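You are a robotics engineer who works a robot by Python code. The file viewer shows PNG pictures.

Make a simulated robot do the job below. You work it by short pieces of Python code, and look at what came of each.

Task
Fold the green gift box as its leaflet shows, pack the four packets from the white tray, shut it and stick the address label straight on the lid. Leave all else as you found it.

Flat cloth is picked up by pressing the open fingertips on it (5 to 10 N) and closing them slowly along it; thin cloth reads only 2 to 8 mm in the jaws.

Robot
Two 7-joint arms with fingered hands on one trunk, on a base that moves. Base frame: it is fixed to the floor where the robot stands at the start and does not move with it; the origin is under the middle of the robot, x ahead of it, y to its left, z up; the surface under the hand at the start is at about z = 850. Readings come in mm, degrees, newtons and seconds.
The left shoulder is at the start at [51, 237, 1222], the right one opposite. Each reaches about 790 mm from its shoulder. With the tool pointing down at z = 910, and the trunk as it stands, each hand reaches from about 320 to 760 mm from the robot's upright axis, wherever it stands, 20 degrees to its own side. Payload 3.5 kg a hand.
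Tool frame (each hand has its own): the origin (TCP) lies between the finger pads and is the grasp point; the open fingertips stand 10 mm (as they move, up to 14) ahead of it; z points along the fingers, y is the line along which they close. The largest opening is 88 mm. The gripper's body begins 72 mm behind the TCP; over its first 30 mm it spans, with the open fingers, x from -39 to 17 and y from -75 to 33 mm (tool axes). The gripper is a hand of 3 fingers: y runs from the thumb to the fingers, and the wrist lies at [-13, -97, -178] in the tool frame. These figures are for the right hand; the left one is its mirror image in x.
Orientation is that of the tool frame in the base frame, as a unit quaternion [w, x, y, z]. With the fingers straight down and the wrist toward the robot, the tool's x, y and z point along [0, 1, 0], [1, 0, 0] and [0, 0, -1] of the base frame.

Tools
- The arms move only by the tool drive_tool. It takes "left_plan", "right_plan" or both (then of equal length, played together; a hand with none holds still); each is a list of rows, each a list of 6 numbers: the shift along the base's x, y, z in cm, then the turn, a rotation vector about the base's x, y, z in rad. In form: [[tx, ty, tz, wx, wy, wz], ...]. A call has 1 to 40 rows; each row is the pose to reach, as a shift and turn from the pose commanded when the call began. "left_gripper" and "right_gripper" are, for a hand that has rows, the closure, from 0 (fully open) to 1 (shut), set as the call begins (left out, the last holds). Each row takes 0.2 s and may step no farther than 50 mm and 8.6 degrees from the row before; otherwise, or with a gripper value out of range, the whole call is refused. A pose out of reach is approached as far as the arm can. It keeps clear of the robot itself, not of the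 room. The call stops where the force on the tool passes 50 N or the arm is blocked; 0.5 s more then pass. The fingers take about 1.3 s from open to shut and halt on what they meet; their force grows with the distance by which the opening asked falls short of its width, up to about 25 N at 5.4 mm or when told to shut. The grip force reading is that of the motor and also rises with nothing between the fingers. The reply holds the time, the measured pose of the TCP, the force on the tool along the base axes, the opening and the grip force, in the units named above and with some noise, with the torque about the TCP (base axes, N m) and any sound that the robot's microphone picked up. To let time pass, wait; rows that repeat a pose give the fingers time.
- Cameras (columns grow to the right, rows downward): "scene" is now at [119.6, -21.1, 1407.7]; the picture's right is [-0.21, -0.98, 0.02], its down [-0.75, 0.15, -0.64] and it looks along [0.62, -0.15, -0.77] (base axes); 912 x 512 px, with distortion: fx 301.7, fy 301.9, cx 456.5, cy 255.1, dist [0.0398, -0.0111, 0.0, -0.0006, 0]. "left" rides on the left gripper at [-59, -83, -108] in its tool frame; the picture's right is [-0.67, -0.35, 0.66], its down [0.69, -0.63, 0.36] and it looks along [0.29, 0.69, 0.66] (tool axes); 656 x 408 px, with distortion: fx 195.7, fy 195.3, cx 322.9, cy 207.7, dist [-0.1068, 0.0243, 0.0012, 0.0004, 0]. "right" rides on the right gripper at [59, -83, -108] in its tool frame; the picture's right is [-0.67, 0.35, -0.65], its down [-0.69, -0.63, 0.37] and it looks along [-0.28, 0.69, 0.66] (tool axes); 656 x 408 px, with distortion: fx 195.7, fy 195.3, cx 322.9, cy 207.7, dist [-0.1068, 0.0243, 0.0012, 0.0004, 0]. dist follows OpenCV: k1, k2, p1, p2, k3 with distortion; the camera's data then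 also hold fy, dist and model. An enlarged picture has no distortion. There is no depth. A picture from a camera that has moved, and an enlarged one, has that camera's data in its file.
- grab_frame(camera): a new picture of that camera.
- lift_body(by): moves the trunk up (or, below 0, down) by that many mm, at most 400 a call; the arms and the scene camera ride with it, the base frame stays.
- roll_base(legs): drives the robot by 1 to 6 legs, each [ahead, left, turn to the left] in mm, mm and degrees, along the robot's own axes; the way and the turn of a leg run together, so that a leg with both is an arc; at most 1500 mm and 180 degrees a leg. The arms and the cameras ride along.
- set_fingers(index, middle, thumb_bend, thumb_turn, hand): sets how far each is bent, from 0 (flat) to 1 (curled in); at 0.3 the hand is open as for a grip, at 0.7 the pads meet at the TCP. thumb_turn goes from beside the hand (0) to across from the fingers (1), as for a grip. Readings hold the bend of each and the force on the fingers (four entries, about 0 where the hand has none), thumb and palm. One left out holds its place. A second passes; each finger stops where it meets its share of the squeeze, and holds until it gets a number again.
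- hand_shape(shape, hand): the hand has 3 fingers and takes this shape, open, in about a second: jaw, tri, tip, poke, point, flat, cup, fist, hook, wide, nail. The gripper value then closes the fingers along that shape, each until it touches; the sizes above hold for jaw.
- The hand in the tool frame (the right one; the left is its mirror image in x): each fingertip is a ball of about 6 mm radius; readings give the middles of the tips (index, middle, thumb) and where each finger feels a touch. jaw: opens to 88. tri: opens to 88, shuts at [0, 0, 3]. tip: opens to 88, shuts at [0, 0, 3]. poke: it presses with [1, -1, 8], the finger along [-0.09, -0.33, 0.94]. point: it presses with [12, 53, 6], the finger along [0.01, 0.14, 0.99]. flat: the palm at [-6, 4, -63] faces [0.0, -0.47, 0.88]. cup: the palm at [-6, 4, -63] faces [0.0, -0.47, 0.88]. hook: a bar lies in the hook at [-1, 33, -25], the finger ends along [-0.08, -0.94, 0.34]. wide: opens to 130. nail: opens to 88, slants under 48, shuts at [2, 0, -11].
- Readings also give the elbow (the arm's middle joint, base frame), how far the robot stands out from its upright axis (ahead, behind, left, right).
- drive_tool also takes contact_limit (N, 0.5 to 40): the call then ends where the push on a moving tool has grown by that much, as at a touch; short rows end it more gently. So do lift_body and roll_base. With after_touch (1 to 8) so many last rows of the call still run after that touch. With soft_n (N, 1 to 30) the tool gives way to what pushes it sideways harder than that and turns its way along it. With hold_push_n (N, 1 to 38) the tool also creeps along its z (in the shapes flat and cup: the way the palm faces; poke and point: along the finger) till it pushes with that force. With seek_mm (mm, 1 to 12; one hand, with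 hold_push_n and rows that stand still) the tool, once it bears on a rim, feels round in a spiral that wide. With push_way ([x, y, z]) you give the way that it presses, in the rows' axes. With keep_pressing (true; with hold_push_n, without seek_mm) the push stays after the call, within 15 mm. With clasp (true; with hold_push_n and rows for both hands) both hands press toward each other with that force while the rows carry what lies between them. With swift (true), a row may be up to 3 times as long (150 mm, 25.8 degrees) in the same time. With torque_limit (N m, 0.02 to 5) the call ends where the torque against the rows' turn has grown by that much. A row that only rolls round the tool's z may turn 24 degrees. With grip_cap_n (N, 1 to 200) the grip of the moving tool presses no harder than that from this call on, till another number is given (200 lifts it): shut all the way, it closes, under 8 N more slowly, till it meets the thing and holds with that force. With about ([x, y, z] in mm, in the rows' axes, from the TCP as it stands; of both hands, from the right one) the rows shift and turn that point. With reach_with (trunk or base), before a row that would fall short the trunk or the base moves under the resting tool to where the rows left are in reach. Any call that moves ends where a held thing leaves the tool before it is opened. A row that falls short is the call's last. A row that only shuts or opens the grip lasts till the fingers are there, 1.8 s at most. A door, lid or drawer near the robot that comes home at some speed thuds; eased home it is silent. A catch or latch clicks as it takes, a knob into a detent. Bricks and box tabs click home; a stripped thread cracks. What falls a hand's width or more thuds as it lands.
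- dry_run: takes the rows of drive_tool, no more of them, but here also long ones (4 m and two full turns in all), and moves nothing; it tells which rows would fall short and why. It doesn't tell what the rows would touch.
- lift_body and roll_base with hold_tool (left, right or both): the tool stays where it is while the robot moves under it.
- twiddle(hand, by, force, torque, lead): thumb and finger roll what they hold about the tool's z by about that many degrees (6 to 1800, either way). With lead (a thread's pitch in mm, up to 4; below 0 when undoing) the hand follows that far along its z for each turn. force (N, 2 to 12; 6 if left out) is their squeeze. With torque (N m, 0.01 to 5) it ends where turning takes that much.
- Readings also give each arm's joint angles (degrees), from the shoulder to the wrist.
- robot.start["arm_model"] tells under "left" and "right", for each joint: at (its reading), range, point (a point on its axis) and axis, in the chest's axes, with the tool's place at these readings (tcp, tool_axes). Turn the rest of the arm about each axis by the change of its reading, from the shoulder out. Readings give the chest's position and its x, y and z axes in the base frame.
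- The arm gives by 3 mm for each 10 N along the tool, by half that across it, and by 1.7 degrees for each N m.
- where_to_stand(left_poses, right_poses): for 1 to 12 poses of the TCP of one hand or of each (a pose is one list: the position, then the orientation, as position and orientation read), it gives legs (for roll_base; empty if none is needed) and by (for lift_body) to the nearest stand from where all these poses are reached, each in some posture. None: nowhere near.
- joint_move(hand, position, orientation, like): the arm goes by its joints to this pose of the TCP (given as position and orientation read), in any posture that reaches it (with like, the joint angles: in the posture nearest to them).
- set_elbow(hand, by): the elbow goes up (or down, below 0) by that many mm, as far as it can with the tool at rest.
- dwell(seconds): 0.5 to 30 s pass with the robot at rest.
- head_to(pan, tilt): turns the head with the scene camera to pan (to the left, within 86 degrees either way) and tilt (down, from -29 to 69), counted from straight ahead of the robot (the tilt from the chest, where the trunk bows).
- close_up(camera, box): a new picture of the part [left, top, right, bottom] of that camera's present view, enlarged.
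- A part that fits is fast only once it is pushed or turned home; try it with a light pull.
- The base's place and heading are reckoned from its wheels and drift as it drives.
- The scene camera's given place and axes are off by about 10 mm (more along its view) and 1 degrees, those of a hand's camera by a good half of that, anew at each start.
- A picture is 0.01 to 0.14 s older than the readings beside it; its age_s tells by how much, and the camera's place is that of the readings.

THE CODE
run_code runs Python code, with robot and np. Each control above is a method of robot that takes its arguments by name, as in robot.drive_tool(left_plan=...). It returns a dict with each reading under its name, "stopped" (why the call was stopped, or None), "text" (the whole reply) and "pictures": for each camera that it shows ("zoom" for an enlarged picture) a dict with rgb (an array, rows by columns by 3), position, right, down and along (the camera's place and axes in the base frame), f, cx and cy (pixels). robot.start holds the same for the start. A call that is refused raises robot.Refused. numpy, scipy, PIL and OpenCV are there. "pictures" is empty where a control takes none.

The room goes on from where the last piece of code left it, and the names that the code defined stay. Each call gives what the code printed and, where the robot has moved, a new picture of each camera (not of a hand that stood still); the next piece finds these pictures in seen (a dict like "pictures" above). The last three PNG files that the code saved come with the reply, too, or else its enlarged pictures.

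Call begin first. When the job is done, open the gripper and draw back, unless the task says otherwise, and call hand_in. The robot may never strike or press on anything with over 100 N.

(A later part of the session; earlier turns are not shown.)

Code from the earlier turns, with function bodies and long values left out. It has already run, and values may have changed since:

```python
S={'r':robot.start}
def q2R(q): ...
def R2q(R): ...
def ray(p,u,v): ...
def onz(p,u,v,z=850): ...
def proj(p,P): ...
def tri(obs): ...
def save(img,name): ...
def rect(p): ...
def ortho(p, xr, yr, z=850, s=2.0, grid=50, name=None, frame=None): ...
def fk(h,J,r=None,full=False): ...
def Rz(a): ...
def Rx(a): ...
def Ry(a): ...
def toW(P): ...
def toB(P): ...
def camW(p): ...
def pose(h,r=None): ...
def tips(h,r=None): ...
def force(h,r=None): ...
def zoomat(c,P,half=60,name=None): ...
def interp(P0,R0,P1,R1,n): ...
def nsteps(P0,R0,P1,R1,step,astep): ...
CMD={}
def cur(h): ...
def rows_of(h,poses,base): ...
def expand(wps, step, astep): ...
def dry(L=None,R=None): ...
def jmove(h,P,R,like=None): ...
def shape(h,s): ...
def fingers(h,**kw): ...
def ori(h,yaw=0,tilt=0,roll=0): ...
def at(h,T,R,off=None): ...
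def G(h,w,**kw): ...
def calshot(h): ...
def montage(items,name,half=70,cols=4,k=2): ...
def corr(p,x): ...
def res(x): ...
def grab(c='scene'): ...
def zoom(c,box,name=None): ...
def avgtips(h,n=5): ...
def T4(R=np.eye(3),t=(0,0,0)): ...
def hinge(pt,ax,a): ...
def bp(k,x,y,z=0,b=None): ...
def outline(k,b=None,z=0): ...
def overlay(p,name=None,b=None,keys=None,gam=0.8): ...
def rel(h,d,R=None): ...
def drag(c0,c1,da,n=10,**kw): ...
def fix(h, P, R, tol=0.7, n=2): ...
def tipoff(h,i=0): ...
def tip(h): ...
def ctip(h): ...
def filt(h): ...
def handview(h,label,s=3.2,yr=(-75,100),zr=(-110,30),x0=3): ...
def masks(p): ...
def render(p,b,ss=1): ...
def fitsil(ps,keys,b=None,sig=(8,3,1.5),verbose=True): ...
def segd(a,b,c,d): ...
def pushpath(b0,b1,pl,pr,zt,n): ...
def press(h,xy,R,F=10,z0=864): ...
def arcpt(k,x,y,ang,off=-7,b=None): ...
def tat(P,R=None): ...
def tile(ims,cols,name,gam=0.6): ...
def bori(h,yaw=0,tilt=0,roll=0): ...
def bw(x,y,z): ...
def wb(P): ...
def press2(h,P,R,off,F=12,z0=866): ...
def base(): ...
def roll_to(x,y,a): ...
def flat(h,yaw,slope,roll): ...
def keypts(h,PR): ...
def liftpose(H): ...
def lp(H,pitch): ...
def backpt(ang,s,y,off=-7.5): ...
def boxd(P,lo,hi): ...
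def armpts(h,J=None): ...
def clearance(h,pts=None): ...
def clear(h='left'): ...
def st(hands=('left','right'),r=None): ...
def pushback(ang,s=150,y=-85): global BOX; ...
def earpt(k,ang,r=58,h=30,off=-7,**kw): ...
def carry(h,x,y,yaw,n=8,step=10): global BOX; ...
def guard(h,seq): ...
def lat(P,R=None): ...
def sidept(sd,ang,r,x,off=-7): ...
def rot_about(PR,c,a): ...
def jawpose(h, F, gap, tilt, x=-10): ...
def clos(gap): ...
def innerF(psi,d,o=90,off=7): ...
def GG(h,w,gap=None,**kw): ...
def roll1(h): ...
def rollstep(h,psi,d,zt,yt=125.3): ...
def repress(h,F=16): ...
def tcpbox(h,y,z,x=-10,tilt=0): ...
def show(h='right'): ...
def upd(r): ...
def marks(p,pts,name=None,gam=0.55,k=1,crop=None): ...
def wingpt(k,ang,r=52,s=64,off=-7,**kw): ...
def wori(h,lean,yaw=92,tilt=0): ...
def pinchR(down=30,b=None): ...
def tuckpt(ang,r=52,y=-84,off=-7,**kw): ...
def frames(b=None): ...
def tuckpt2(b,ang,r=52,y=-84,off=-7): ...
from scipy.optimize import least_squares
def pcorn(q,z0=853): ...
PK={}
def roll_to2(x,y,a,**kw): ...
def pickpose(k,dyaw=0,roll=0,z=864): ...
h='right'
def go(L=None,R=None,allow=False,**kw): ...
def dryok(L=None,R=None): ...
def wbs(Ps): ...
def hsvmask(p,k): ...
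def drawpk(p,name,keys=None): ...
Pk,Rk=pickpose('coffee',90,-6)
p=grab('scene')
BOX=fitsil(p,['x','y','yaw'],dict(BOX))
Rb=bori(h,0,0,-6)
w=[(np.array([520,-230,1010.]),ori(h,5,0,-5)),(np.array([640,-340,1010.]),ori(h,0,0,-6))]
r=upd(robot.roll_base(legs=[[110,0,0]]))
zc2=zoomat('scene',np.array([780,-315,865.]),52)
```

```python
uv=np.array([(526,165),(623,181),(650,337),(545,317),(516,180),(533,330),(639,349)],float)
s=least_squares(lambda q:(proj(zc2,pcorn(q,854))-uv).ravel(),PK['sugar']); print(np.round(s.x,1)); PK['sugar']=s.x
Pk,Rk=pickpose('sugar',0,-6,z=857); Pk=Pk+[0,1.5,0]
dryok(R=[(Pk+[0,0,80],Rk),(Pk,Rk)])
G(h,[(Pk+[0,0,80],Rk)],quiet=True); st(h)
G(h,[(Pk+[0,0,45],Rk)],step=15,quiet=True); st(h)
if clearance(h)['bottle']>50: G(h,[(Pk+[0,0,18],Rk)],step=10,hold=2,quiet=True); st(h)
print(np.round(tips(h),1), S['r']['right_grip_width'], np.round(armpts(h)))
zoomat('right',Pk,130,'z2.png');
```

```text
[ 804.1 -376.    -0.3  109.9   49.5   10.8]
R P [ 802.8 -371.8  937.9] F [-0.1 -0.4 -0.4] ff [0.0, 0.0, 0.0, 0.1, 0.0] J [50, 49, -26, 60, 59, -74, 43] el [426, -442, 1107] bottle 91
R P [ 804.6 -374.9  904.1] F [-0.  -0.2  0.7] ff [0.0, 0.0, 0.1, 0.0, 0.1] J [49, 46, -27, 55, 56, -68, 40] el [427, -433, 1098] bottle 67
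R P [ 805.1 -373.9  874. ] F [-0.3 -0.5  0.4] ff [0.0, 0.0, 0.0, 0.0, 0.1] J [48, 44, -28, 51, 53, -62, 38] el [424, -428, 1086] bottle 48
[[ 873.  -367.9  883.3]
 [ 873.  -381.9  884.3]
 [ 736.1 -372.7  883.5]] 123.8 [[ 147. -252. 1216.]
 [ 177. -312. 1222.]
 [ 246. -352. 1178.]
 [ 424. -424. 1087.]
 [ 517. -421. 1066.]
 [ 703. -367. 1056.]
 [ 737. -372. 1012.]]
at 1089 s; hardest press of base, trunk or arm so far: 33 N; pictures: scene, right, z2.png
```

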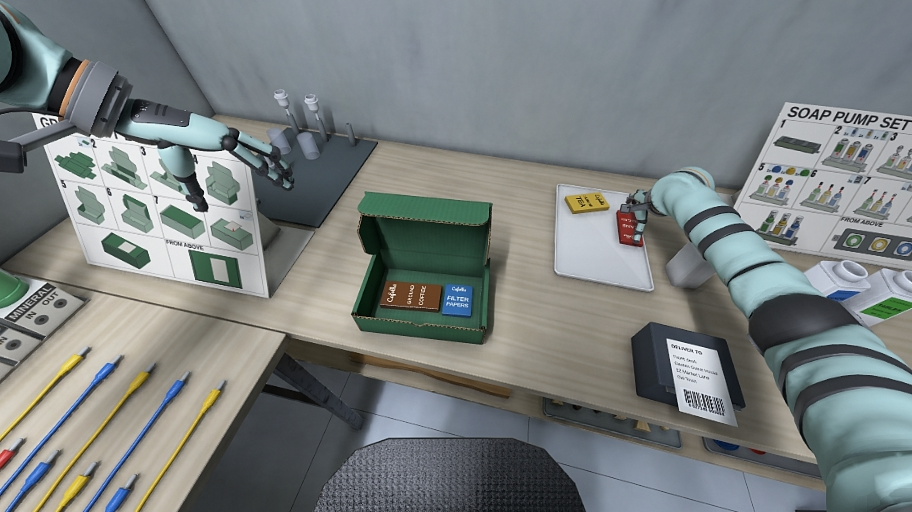

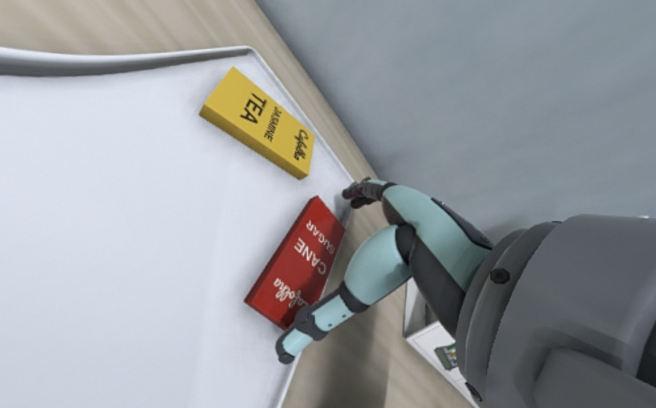

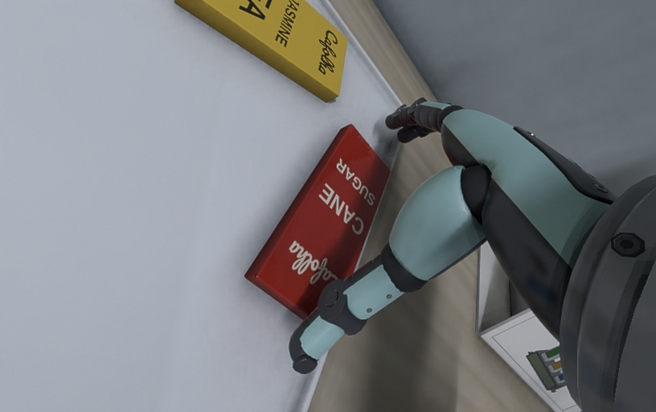

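```python
r=G(h,[(Pk+[-0.5,0,-0.3],Rk)],step=4,contact_limit=2.5,quiet=True); st(h); print(r['stopped'],np.round(tips(h),1))
r=G(h,[cur(h)],rg=0.11,hold=3,quiet=True); st(h); print(r['right_grip_width'],np.round(tips(h),1))
r=G(h,[cur(h)],rg=1.0,grip_cap_n=9,hold=5,quiet=True); st(h); print(r['right_grip_width'],np.round(tips(h),1)); ZG=pose(h)[0][2]-854; print(ZG)
r=G(h,[rel(h,(0,2,15)),rel(h,(0,6,40))],step=6,hold=2,quiet=True); st(h); print(r['right_grip_width'])
zoomat('right',pose(h)[0],130,'z2.png');
```

```text
R P [ 804.  -375.6  857.5] F [0.6 0.5 0. ] ff [0.0, 0.1, 0.0, 0.1, 0.0] J [48, 43, -28, 48, 52, -59, 36] el [421, -423, 1082] bottle 38
None [[ 871.9 -369.7  867. ]
 [ 871.9 -383.6  868. ]
 [ 735.  -374.5  866.8]]
R P [ 803.3 -376.2  859. ] F [ 0.  -0.   0.7] ff [1.2, 0.1, 0.0, 0.8, 0.0] J [48, 43, -28, 48, 52, -59, 37] el [422, -423, 1083] bottle 38
110.2 [[ 863.8 -371.6  863. ]
 [ 864.1 -384.2  864.9]
 [ 741.5 -375.   863.7]]
R P [ 803.2 -376.1  859.3] F [ 0.4 -0.3  1.6] ff [6.0, 2.1, 0.1, 7.8, 0.0] J [48, 43, -28, 48, 52, -59, 36] el [422, -423, 1083] bottle 38
110.0 [[ 862.1 -371.5  862.9]
 [ 863.3 -385.3  863.6]
 [ 742.8 -375.1  863.4]]
5.2999999999999545
R P [ 803.5 -369.5  896.9] F [ 0.2 -0.  -0.4] ff [5.9, 2.6, 0.1, 8.5, 0.0] J [48, 45, -27, 55, 54, -67, 40] el [423, -433, 1090] bottle 63
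108.7
at 1097 s; hardest press of base, trunk or arm so far: 33 N; pictures: scene, right, z2.png
```

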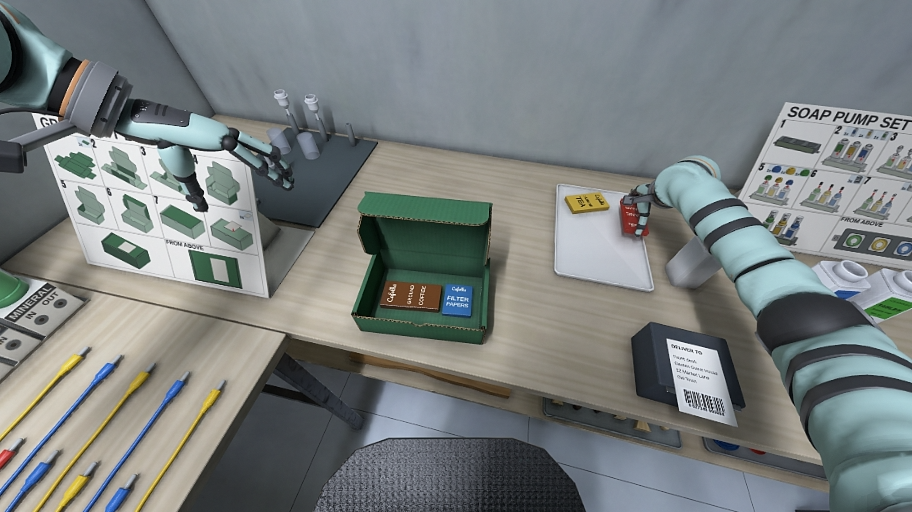

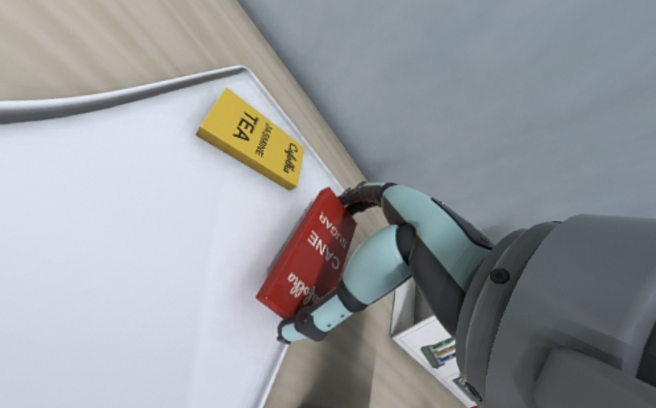

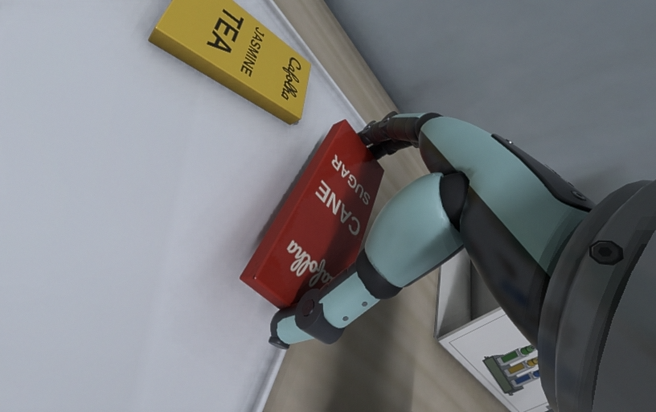

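```python
R2=ori(h,62,0,-6); P2=np.array([705,-290,859.5])
w=[(np.array([760,-320,897.]),ori(h,15,0,-6)),(P2+[0,0,35],R2)]
dryok(R=w+[(P2,R2)]); G(h,w,step=12,astep=4,quiet=True); st(h); print(S['r']['right_grip_width'])
r=G(h,[(P2+[0,0,-4],R2)],step=4,contact_limit=2.0,quiet=True); print(pose(h)[0])
r=G(h,[cur(h)],rg=0.05,hold=4,quiet=True); print(r['right_grip_width'])
G(h,[rel(h,(0,0,25)),rel(h,(0,0,70))],step=12,quiet=True)
shape(h,'jaw')
G(h,[(np.array([700,-330,1000.]),ori(h,30,0,-5))],quiet=True); st(h)
zc3=zoomat('scene',np.array([780,-300,865.]),52,'z.png')
```

```text
R P [ 704.6 -290.9  895. ] F [-0.8  0.1  0.4] ff [4.6, 2.7, 0.0, 6.9, 0.1] J [37, 53, -25, 75, 98, -69, -23] el [384, -484, 1082] bottle 59
108.5
  >> stopped in row 11 (right hand): the force on the tool changed by as much as was asked; the commanded pose now lies on the row's line, as far along as the tool got
R P [ 704.6 -290.9  859.8] F [-0.8 -0.6  0.4] ff [5.3, 3.4, 0.0, 8.5, 0.0] J [36, 49, -26, 70, 95, -66, -28] el [382, -475, 1065] bottle 37
   ["stopped in row 11 (right hand): the force on the tool changed by as much as was asked; the commanded pose now lies on the row's line, as far along as the tool got"]
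[ 704.6 -290.9  859.8]
123.5
right jaw [[5.7, 50.4, 2.1], [-8.6, 50.2, 3.1], [2.3, -51.0, 1.7]] [0.31, 0.29, 0.34, 1.0]
R P [ 700.4 -330.8  997.4] F [0.3 0.2 0.6] ff [0.0, 0.1, 0.0, 0.0, 0.1] J [39, 68, -26, 94, 85, -74, 29] el [373, -529, 1143] bottle 155
at 1110 s; hardest press of base, trunk or arm so far: 33 N; pictures: scene, right, z.png
```

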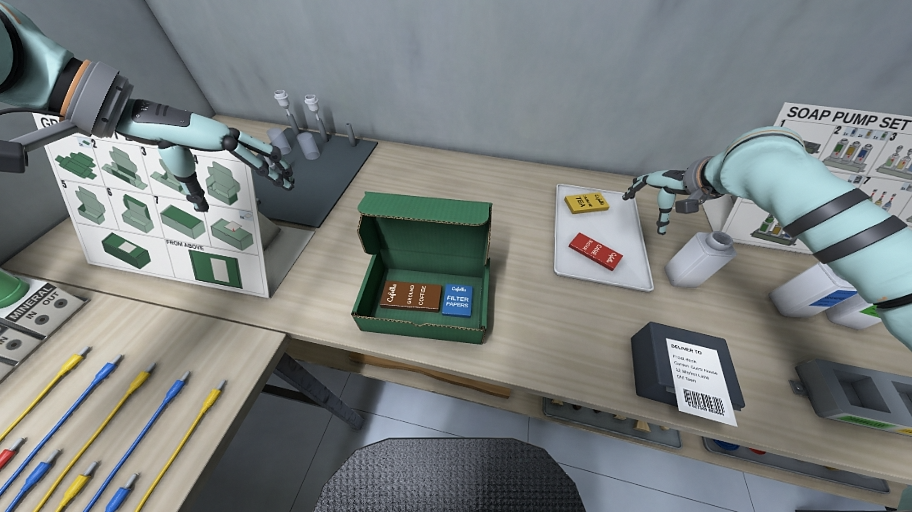

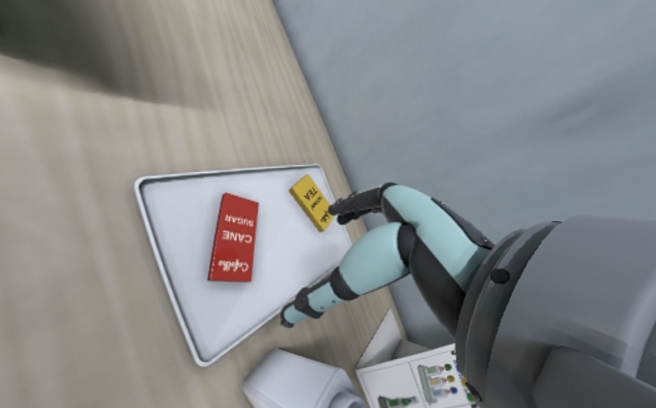

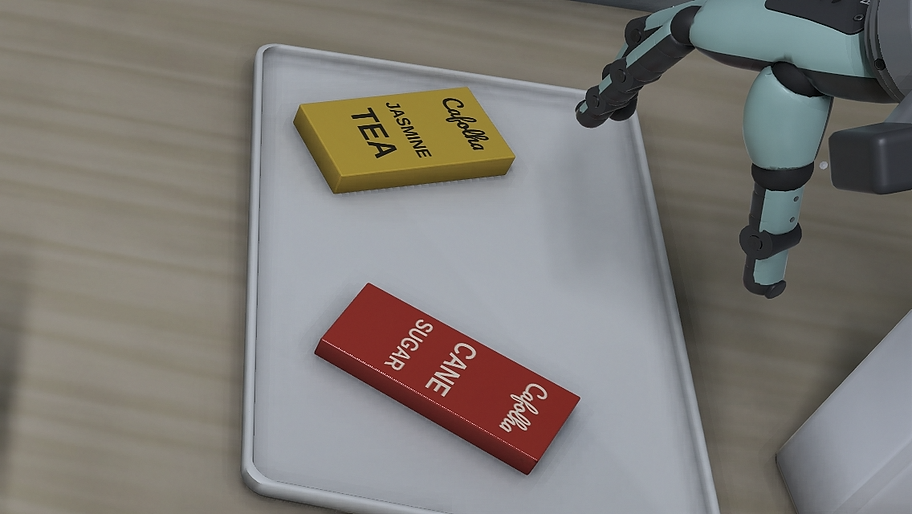

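```python
uv=np.array([(301,103),(469,86),(515,157),(341,174),(293,121),(334,193),(506,174)],float)
s=least_squares(lambda q:(proj(zc3,pcorn(q,854))-uv).ravel(),PK['tea']); print(np.round(s.x,1)); PK['tea']=s.x
c=np.array([onz(zc3,u,v,864.7) for u,v in ((369,283),(580,397),(538,460),(322,338))]); print(np.round(c,1))
d=(c[0]+c[1]-c[2]-c[3])/2; PK['sugar']=np.array([*c.mean(0)[:2],np.degrees(np.arctan2(d[1],d[0])),49.6,110,10.7]); print(PK['sugar'])
print('dot',onz(zc3,824,165,853))
Pk,Rk=pickpose('tea',0,-3)
dry(R=[(np.array([800,-290,950.]),Rk),(Pk+[0,0,40],Rk),(Pk,Rk)])
r=upd(robot.lift_body(by=-90)); CMD.clear(); st(); print(r['chest position'],r['chest axes'])
dry(R=[(np.array([800,-290,920.]),Rk),(Pk+[0,0,40],Rk),(Pk,Rk)])
```

```text
[ 872.7 -274.    22.6   57.4   99.6   13.2]
[[ 752.8 -253.2  864.7]
 [ 702.8 -349.9  864.7]
 [ 659.4 -327.5  864.7]
 [ 709.8 -230.3  864.7]]
[ 706.2 -290.2  -27.7   49.6  110.    10.7]
dot [ 919.4 -504.8  853. ]
right hand would fall short: row 2, 3 (row 2: the arm is stretched; short by 36.0 mm and 0.0 degrees; the last pose is in reach with the trunk moved by -150.0 mm; with reach_with the robot looks for a place from which the rows are in reach)
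right fingertips at the last pose, as now bent (base frame): [[1014.0, -227.0, 863.0], [1016.0, -241.0, 862.0], [916.0, -245.0, 864.0]]
L P [ 413.5  252.5 1068.6] F [ 0.3 -0.5 -0.1] ff [0.0, 0.0, 0.0, 0.0, 0.0] J [55, 102, -29, 120, 150, -70, -14] el [90, 450, 1199] leaflet 228
R P [ 698.3 -330.3  910.8] F [-0.5 -0.6  0. ] ff [0.1, 0.1, 0.0, 0.0, 0.0] J [42, 78, -29, 102, 87, -68, 33] el [383, -550, 1081] bottle 82
[264.1, 141.8, 1126.3] [[0.9856, -0.0254, -0.1674], [0.0258, 0.9997, 0.0001], [0.1673, -0.0045, 0.9859]]
every row is in reach
right fingertips at the last pose, as now bent (base frame): [[1016.0, -227.0, 861.0], [1018.0, -241.0, 861.0], [917.0, -246.0, 862.0]]
at 1112 s; hardest press of base, trunk or arm so far: 33 N; pictures: scene, right, left
```

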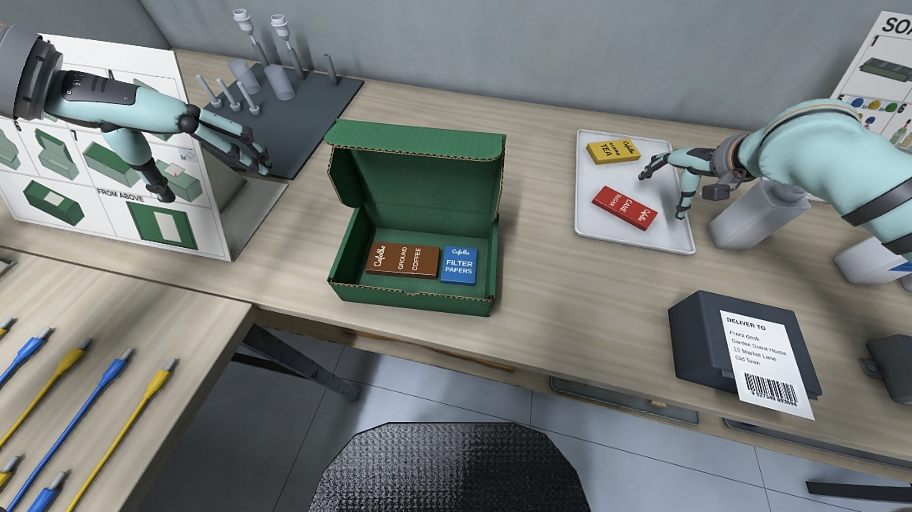

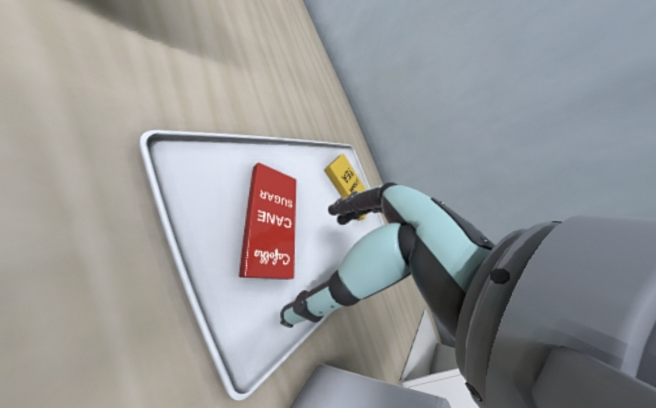

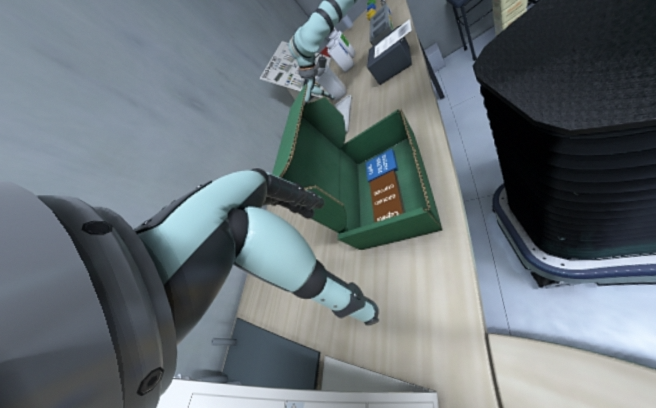

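```python
GG(h,[(np.array([760,-295,930.]),Rk)],gap=84,quiet=True); st(h)
G(h,[(Pk+[0,0,50],Rk)],step=20,quiet=True); st(h)
G(h,[(Pk+[0,0,22],Rk)],step=10,hold=2,quiet=True); st(h); print(np.round(tips(h),1),clearance(h))
zz=zoomat('scene',Pk,50); drawpk(zz,'z.png',['tea','sugar']); zoomat('right',Pk,110,'z2.png');
```

```text
R P [ 763.8 -292.9  930.4] F [-0.1  0.5  0.3] ff [0.0, 0.0, 0.1, 0.0, 0.0] J [57, 67, -35, 86, 85, -76, 39] el [438, -493, 1069] bottle 83
R P [ 874.8 -276.6  912. ] F [-0.4  1.1  0.4] ff [0.0, 0.0, 0.0, 0.0, 0.0] J [76, 45, -36, 37, 82, -69, 10] el [499, -368, 1081] bottle 89
R P [ 873.6 -273.8  885.7] F [ 0.   0.4 -0.3] ff [0.1, 0.1, 0.0, 0.0, 0.0] J [74, 43, -36, 36, 81, -65, 8] el [497, -367, 1068] bottle 80
[[ 910.4 -253.5  882.1]
 [ 916.1 -265.6  883.7]
 [ 833.7 -289.6  883.9]] {'disp': 85.40888289326358, 'bottle': 79.82651540002928, 'table': 159.40888289326358, 'ltable': 601.774051711915, 'tray': 132.96416399665182, 'leaflet': 668.4591003401127}
at 1119 s; hardest press of base, trunk or arm so far: 33 N; pictures: scene, right, z.png, z2.png
```

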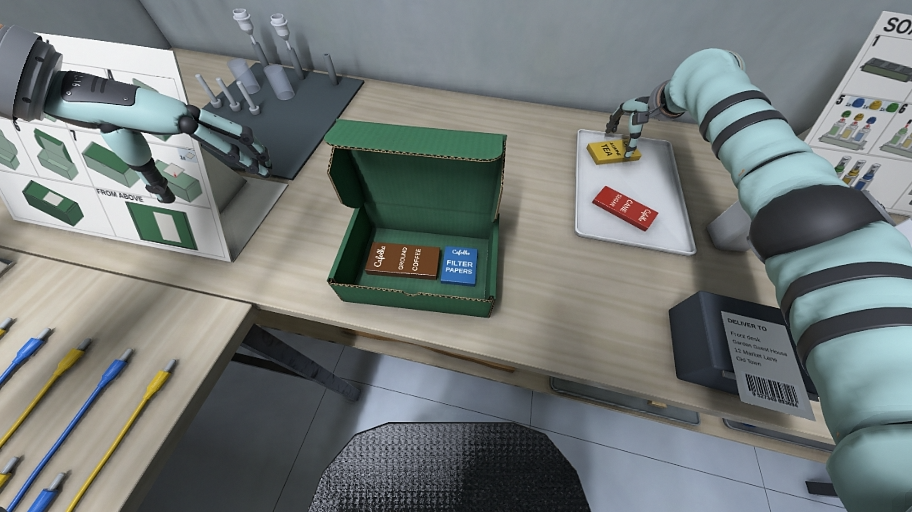

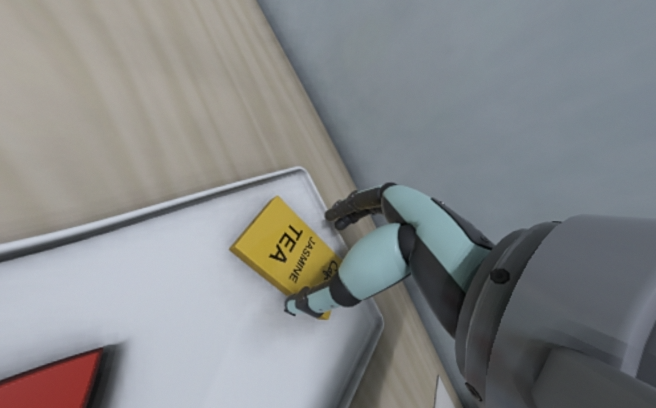

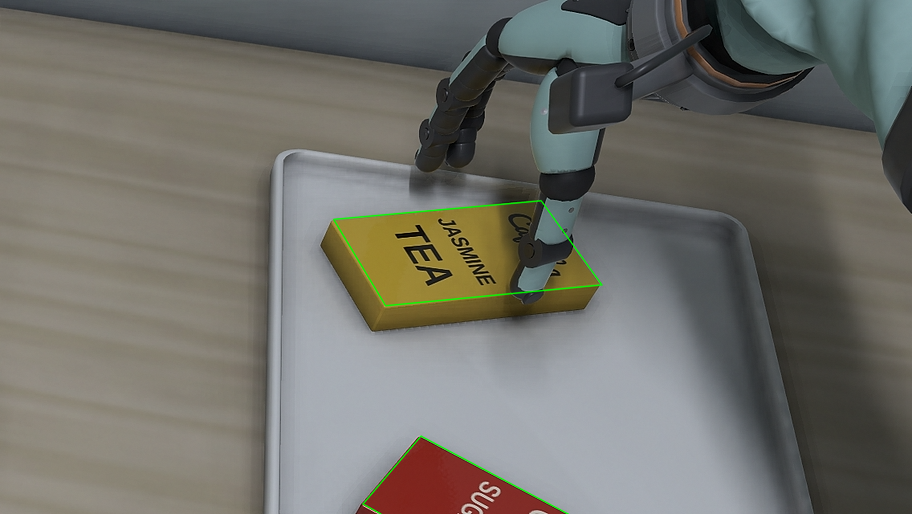

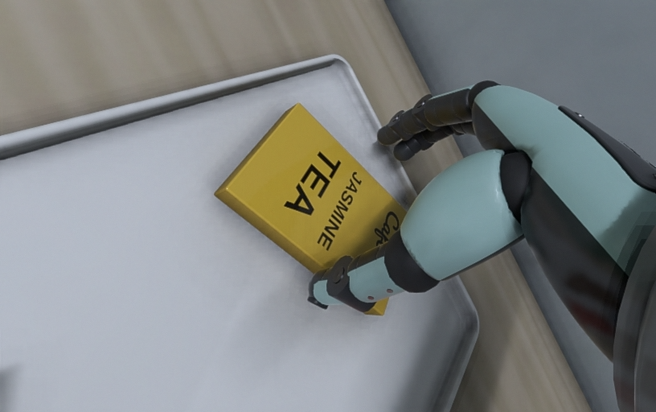

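```python
r=G(h,[(Pk+[-2,-0.5,0.3],Rk)],step=4,contact_limit=2.5,quiet=True); st(h); print(r['stopped'],np.round(tips(h),1))
assert pose(h)[0][2]<867
r=G(h,[cur(h)],rg=1.0,grip_cap_n=11,hold=5,quiet=True); st(h); print(r['right_grip_width'],np.round(tips(h),1)); ZG=pose(h)[0][2]-854; print(ZG)
r=G(h,[rel(h,(-2,0,20)),rel(h,(-20,0,50))],step=7,hold=2,quiet=True); st(h); print(r['right_grip_width'])
zoomat('right',pose(h)[0],110,'z2.png')
G(h,[(np.array([720,-270,935.]),ori(h,12,0,-3))],step=20,quiet=True); st(h)
r=upd(robot.lift_body(by=90)); CMD.clear(); st()
```

```text
R P [ 870.5 -274.8  863.3] F [ 0.2 -0.8 -0.3] ff [0.0, 0.0, 0.0, 0.0, 0.0] J [72, 43, -36, 36, 80, -62, 8] el [496, -366, 1056] bottle 70
None [[ 907.2 -254.4  859.6]
 [ 912.9 -266.5  861.2]
 [ 830.6 -290.6  861.6]]
R P [ 870.6 -274.7  863.8] F [ 0.1 -0.1  0.3] ff [7.9, 3.8, 0.0, 10.7, 0.0] J [72, 43, -36, 36, 80, -62, 8] el [496, -366, 1056] bottle 70
52.4 [[ 897.  -257.8  860.2]
 [ 904.  -270.9  860.9]
 [ 839.5 -288.   860.8]]
9.799999999999955
R P [ 850.5 -273.1  913.9] F [-0.4  0.1 -0.3] ff [7.1, 3.7, 0.0, 10.7, 0.0] J [69, 50, -36, 54, 81, -72, 21] el [485, -402, 1064] bottle 76
52.4
R P [ 717.6 -267.9  936. ] F [ 0.5 -0.2 -0.1] ff [7.0, 3.6, 0.0, 10.7, 0.0] J [56, 70, -38, 102, 80, -86, 68] el [432, -506, 1083] disp 99
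L P [ 415.9  252.1 1156.3] F [-0.2 -0.6 -0.6] ff [0.1, 0.0, 0.1, 0.0, 0.0] J [49, 88, -24, 114, 143, -80, -6] el [101, 450, 1245] leaflet 279
R P [ 720.4 -269.5 1024.4] F [ 0.4 -0.4  0.3] ff [7.0, 3.6, 0.1, 10.7, 0.0] J [56, 64, -42, 94, 78, -83, 63] el [417, -491, 1172] disp 188
at 1129 s; hardest press of base, trunk or arm so far: 33 N; pictures: scene, right, left, z2.png
```

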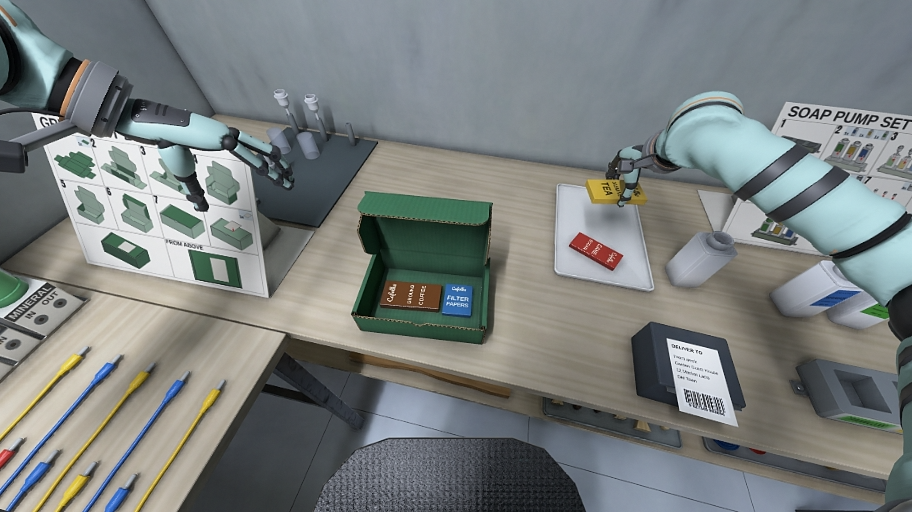

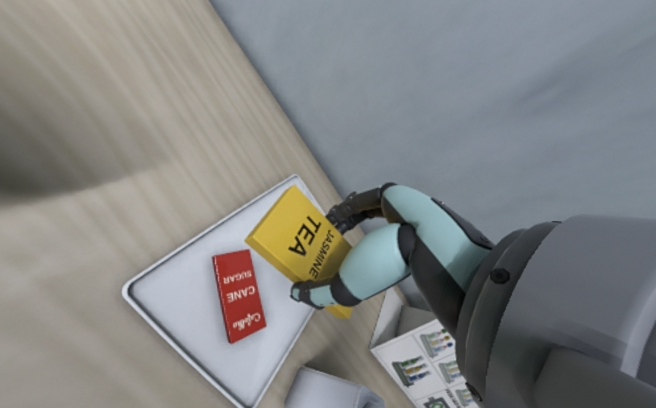

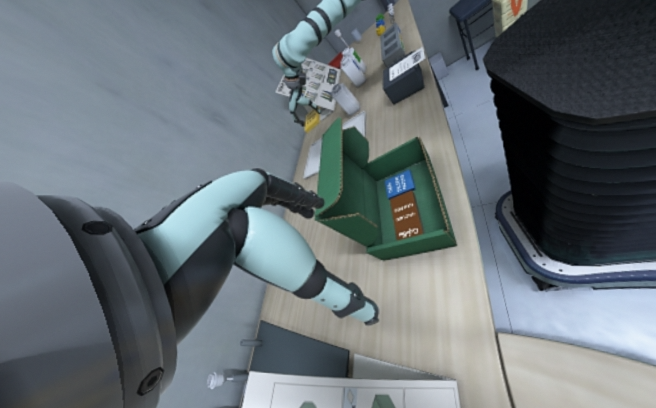

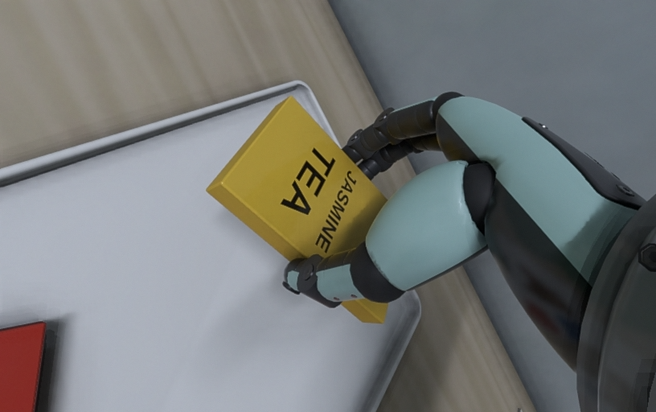

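```python
r=upd(robot.roll_base(legs=[[-110,0,0]])); CMD.clear(); print(base(),r['stopped']); st(h)
p=grab('scene'); BOX=fitsil(p,['x','y','yaw'],dict(BOX))
def placein(xy,zt,roll,gap):
    Rb=bori(h,0,0,roll); x,y=xy
    w=[(np.array([480,-200,1000.]),ori(h,12,0,roll)),(bw(-62,-170,120),Rb),(bw(-50,y,110),Rb),(bw(x,y,102),Rb),(bw(x,y,zt+20),Rb)]
    dryok(R=w+[(bw(x,y,zt),Rb)])
    G(h,w[:2],step=20,astep=5,quiet=True); st(h)
    G(h,w[2:3],step=20,quiet=True); G(h,w[3:4],step=15,quiet=True); G(h,w[4:],step=12,quiet=True); st(h); zoomat('right',pose(h)[0],150,'z2.png')
    r=G(h,[(bw(x,y,zt-4),Rb)],step=4,contact_limit=2.0,quiet=True); print(wb(pose(h)[0]),r['stopped'] is not None)
    assert wb(pose(h)[0])[2]<zt+3.5
    G(h,[rel(h,(0,0,0.5))],quiet=True)
    r=GG(h,[cur(h)],gap=gap,hold=5,quiet=True); print(r['right_grip_width'])
    G(h,[(bw(x,y,zt+30),Rb),(bw(x,y-4,100),Rb)],step=12,quiet=True)
    G(h,[(bw(-30,0,108),Rb),(bw(-55,-62,112),Rb),(bw(-70,-190,130),Rb)],step=20,quiet=True); st(h)
    zoomat('scene',bw(0,0,40),60,'z.png')
placein((2.5,32),27,-3,84)
```

```text
(np.float64(-35.22602720364492), np.float64(-120.83450255389833), 13.9) None
R P [ 609.4 -296.  1025.6] F [ 0.8  0.4 -0.8] ff [7.2, 3.2, 0.1, 10.3, 0.1] J [56, 64, -42, 93, 78, -83, 63] el [308, -516, 1170] disp 201
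{'x': 483.0, 'y': 56.3, 'yaw': 7.9}
R P [ 446.9 -121.9  972.5] F [-0.9  0.6 -0.2] ff [6.9, 3.0, 0.0, 10.0, 0.0] J [61, 45, -59, 118, 74, -118, 120] el [344, -423, 1125] disp 145
R P [481.3  88.8 895.9] F [-0.1 -0.3 -1. ] ff [6.5, 3.7, 0.0, 10.1, 0.0] J [73, 4, -68, 61, 57, -95, 107] el [318, -209, 1110] table 176
  >> stopped in row 6 (right hand): the force on the tool changed by as much as was asked; the commanded pose now lies on the row's line, as far along as the tool got
R P [480.5  89.3 878. ] F [-0.7  0.5  0.5] ff [7.0, 3.1, 0.0, 10.4, 0.0] J [72, 3, -70, 59, 55, -91, 106] el [315, -207, 1106] table 159
   ["stopped in row 6 (right hand): the force on the tool changed by as much as was asked; the commanded pose now lies on the row's line, as far along as the tool got"]
[ 2. 33. 28.] True
72.4
R P [ 442.9 -140.9  980.1] F [-0.1 -0.3  0.7] ff [0.0, 0.0, 0.1, 0.0, 0.0] J [58, 48, -56, 122, 77, -120, 121] el [335, -443, 1123] disp 147
at 1150 s; hardest press of base, trunk or arm so far: 33 N; pictures: scene, right, left, z2.png, z.png
```

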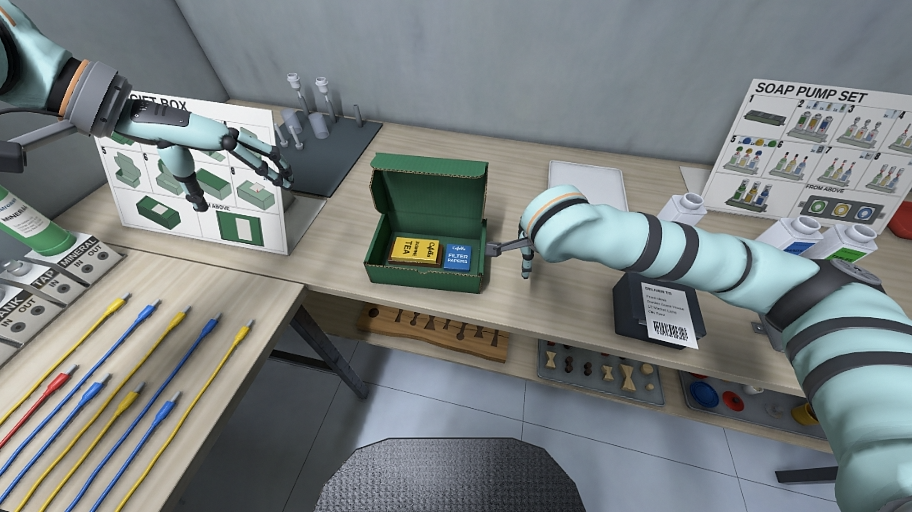

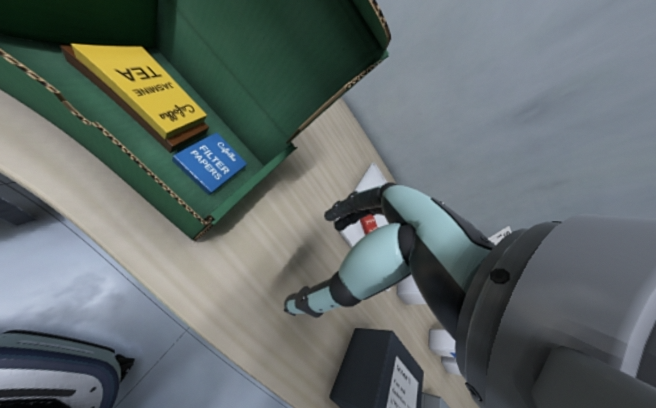

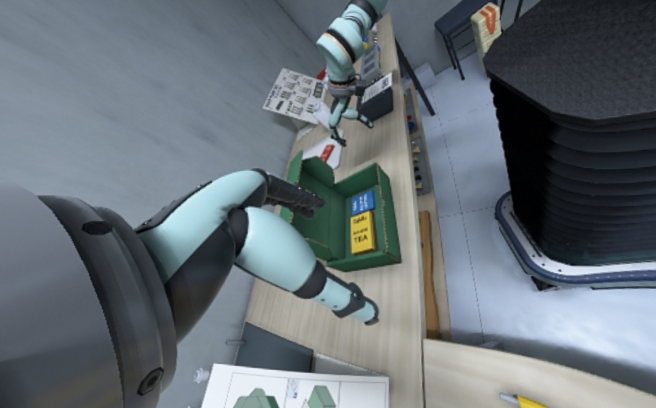

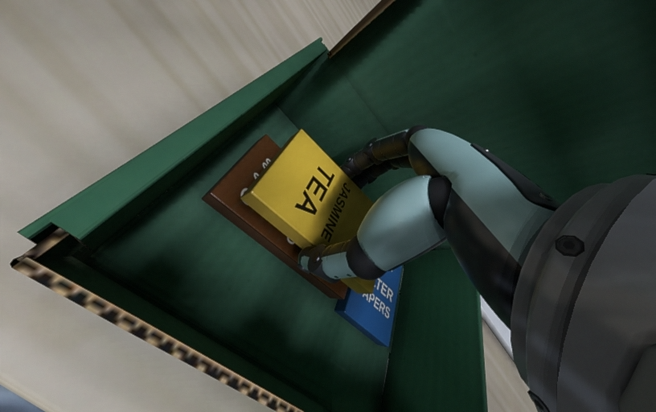

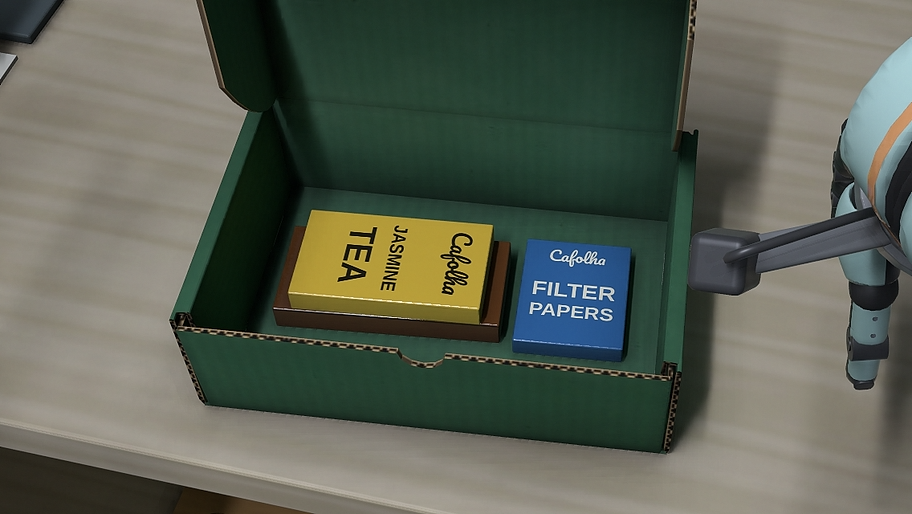

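```python
w=[(np.array([500,-230,1020.]),ori(h,10,0,-3)),(np.array([560,-440,1080.]),ori(h,10,0,-3))]
dryok(R=w); GG(h,w,gap=76,quiet=True); st(h)
r=upd(robot.roll_base(legs=[[70,0,0]])); CMD.clear(); print(base(),r['stopped']); st(h)
zz=zoomat('scene',np.array([706,-290,865.]),45); drawpk(zz,'z.png',['sugar'])
Pk,Rk=pickpose('sugar',0,-3); dry(R=[(np.array([660,-330,1020.]),ori(h,-10,0,-3)),(Pk+[0,0,80],Rk),(Pk,Rk)]);
```

```text
R P [ 558.2 -436.7 1079.6] F [-0.4 -0.7 -0.2] ff [0.0, 0.0, 0.0, 0.0, 0.0] J [38, 90, -27, 102, 94, -74, 50] el [215, -604, 1238] disp 278
(np.float64(35.94561756189942), np.float64(-103.62761493971415), 13.3) None
R P [ 627.1 -419.5 1078.8] F [ 0.2 -0.4 -0.3] ff [0.0, 0.0, 0.1, 0.0, 0.0] J [38, 91, -27, 102, 94, -74, 50] el [282, -591, 1237] bottle 248
every row is in reach
right fingertips at the last pose, as now bent (base frame): [[829.0, -234.0, 863.0], [820.0, -244.0, 863.0], [769.0, -185.0, 863.0]]
at 1155 s; hardest press of base, trunk or arm so far: 33 N; pictures: scene, right, left, z.png
```

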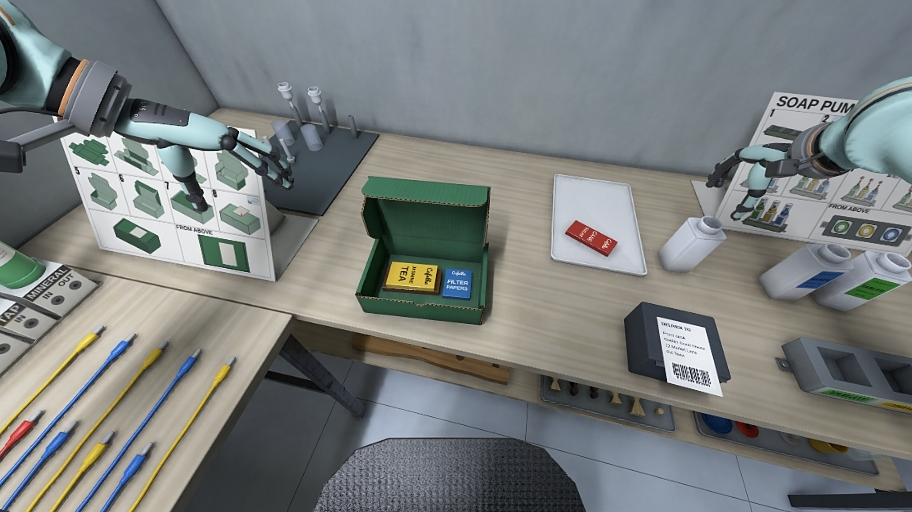

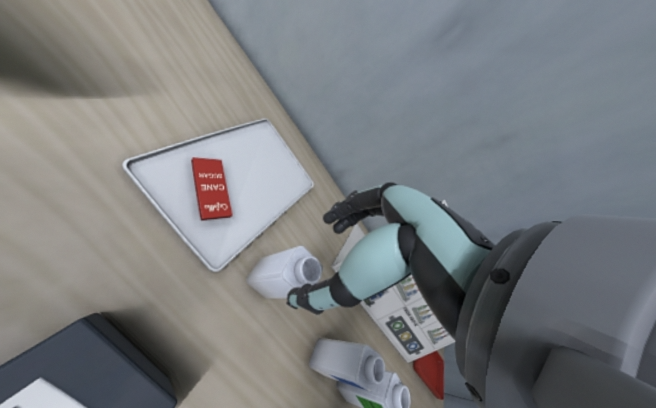

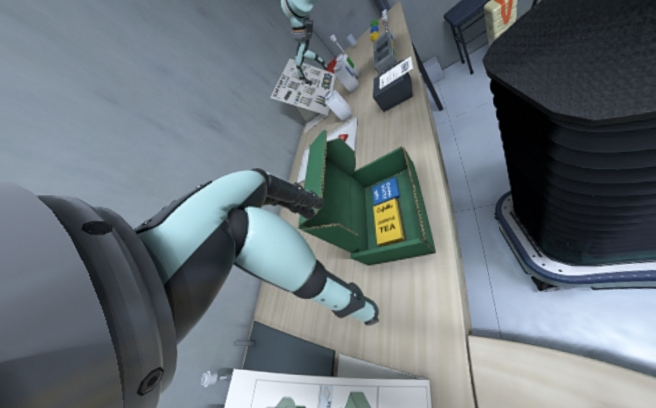

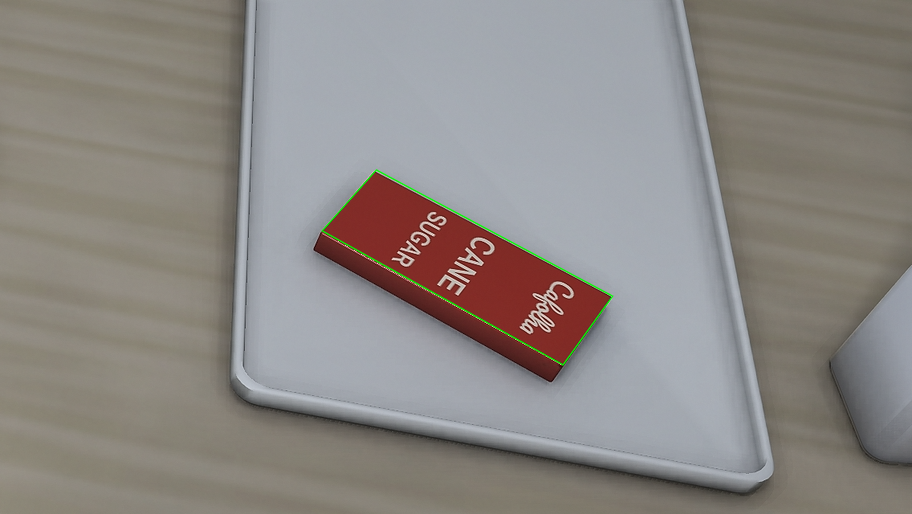

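```python
G(h,[(np.array([660,-330,1020.]),ori(h,-10,0,-3)),(Pk+[0,0,80],Rk)],quiet=True); st(h)
G(h,[(Pk+[0,0,22],Rk)],step=12,hold=1,quiet=True); st(h)
r=G(h,[(Pk+[0,0,-0.3],Rk)],step=4,contact_limit=2.5,quiet=True); st(h); print(r['stopped'],np.round(tips(h),1))
assert pose(h)[0][2]<866
r=G(h,[cur(h)],rg=1.0,grip_cap_n=10,hold=5,quiet=True); st(h); print(r['right_grip_width'],np.round(tips(h),1)); ZG=pose(h)[0][2]-854; print(ZG)
r=G(h,[rel(h,(0,0,20)),rel(h,(-5,0,50))],step=7,hold=2,quiet=True); st(h); print(r['right_grip_width'])
zoomat('right',pose(h)[0],110,'z2.png')
G(h,[(np.array([680,-280,1010.]),ori(h,5,0,-3))],step=20,quiet=True); st(h)
```

```text
R P [ 706.9 -292.7  947.1] F [ 0.2 -0.4  1. ] ff [0.0, 0.1, 0.0, 0.1, 0.1] J [58, 50, -49, 78, 66, -101, 106] el [405, -442, 1133] disp 148
R P [ 704.7 -289.8  885.9] F [ 0.1  0.1 -0.2] ff [0.0, 0.1, 0.1, 0.1, 0.0] J [54, 46, -51, 72, 58, -92, 105] el [395, -430, 1107] disp 108
R P [ 703.9 -289.9  865.9] F [ 0.9 -0.1 -0.3] ff [0.0, 0.0, 0.0, 0.1, 0.0] J [53, 44, -52, 70, 55, -89, 104] el [392, -427, 1099] disp 92
None [[ 739.9 -303.6  862.7]
 [ 733.2 -315.6  863.2]
 [ 669.5 -272.7  862.5]]
R P [ 704. -290.  866.] F [-0.1 -0.1 -0. ] ff [5.7, 4.1, 0.0, 9.7, 0.0] J [53, 44, -52, 70, 55, -89, 104] el [392, -427, 1099] disp 92
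43.5 [[ 730.8 -298.4  862.6]
 [ 723.5 -310.4  863.3]
 [ 677.1 -275.8  863.7]]
12.0
R P [ 701.3 -289.4  915.3] F [ 0.   0.1 -0.6] ff [5.6, 3.9, 0.0, 9.6, 0.0] J [55, 48, -50, 77, 62, -98, 107] el [395, -438, 1118] disp 127
44.1
R P [ 679.9 -280.4 1009.5] F [-0.5 -0.2  0.4] ff [5.9, 3.9, 0.0, 9.7, 0.0] J [55, 63, -43, 93, 74, -86, 73] el [380, -499, 1159] disp 181
at 1167 s; hardest press of base, trunk or arm so far: 33 N; pictures: scene, right, z2.png
```

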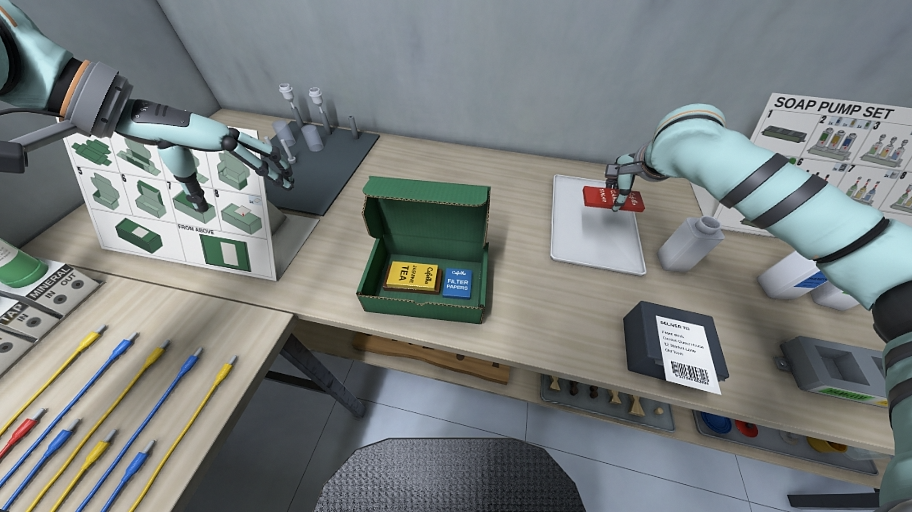

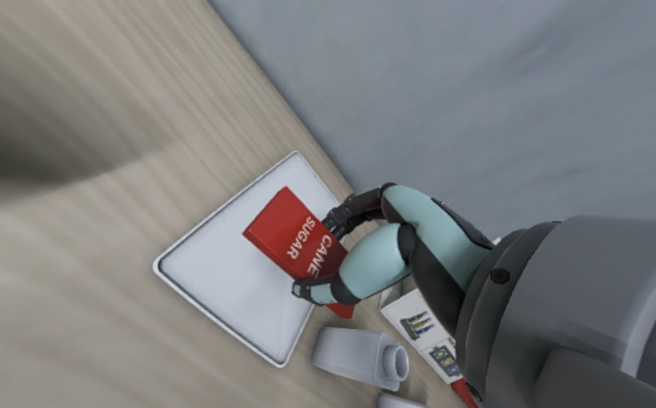

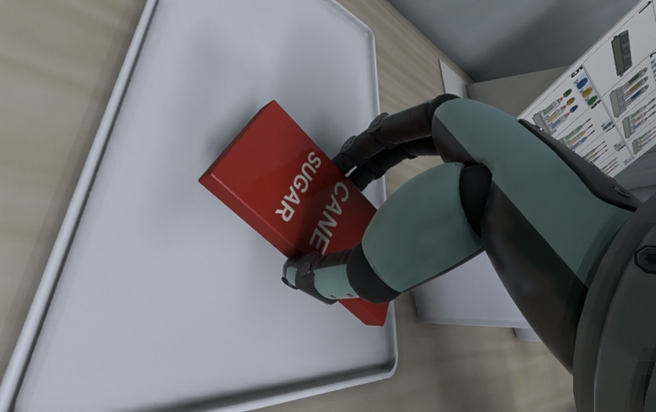

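```python
r=upd(robot.roll_base(legs=[[-70,0,0]])); CMD.clear(); print(base(),r['stopped']); st(h)
p=grab('scene'); BOX=fitsil(p,['x','y','yaw'],dict(BOX))
placein((2.5,30),42.5,-3,76)
```

```text
(np.float64(-32.197479878228805), np.float64(-116.29601149433736), 13.9) None
R P [ 607.5 -297.4 1012.4] F [-0.7  0.2 -0.6] ff [5.7, 3.9, 0.0, 9.7, 0.0] J [55, 62, -43, 93, 74, -86, 73] el [310, -512, 1162] disp 191
{'x': 483.4, 'y': 57.0, 'yaw': 8.5}
R P [ 447.6 -120.7  968.6] F [ 0.1 -0.2  0.4] ff [6.1, 3.8, 0.0, 10.0, 0.0] J [60, 44, -59, 118, 73, -118, 118] el [339, -426, 1119] disp 142
R P [482.2  88.2 908.7] F [-0.8  0.2 -0.9] ff [5.9, 3.9, 0.1, 9.7, 0.0] J [74, 5, -68, 63, 58, -96, 106] el [323, -212, 1115] disp 190
  >> stopped in row 6 (right hand): the force on the tool changed by as much as was asked; the commanded pose now lies on the row's line, as far along as the tool got
R P [483.   88.6 894.1] F [0.1 0.5 0.5] ff [5.9, 3.8, 0.0, 9.8, 0.0] J [73, 4, -69, 61, 57, -94, 106] el [317, -208, 1109] table 175
   ["stopped in row 6 (right hand): the force on the tool changed by as much as was asked; the commanded pose now lies on the row's line, as far along as the tool got"]
[ 4.2 31.4 44.1] True
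66.4
R P [ 442.3 -140.3  978.7] F [-0.5 -0.2 -0.4] ff [0.1, 0.0, 0.0, 0.0, 0.1] J [58, 47, -56, 122, 76, -120, 120] el [336, -442, 1119] disp 145
at 1187 s; hardest press of base, trunk or arm so far: 33 N; pictures: scene, right, left, z2.png, z.png
```

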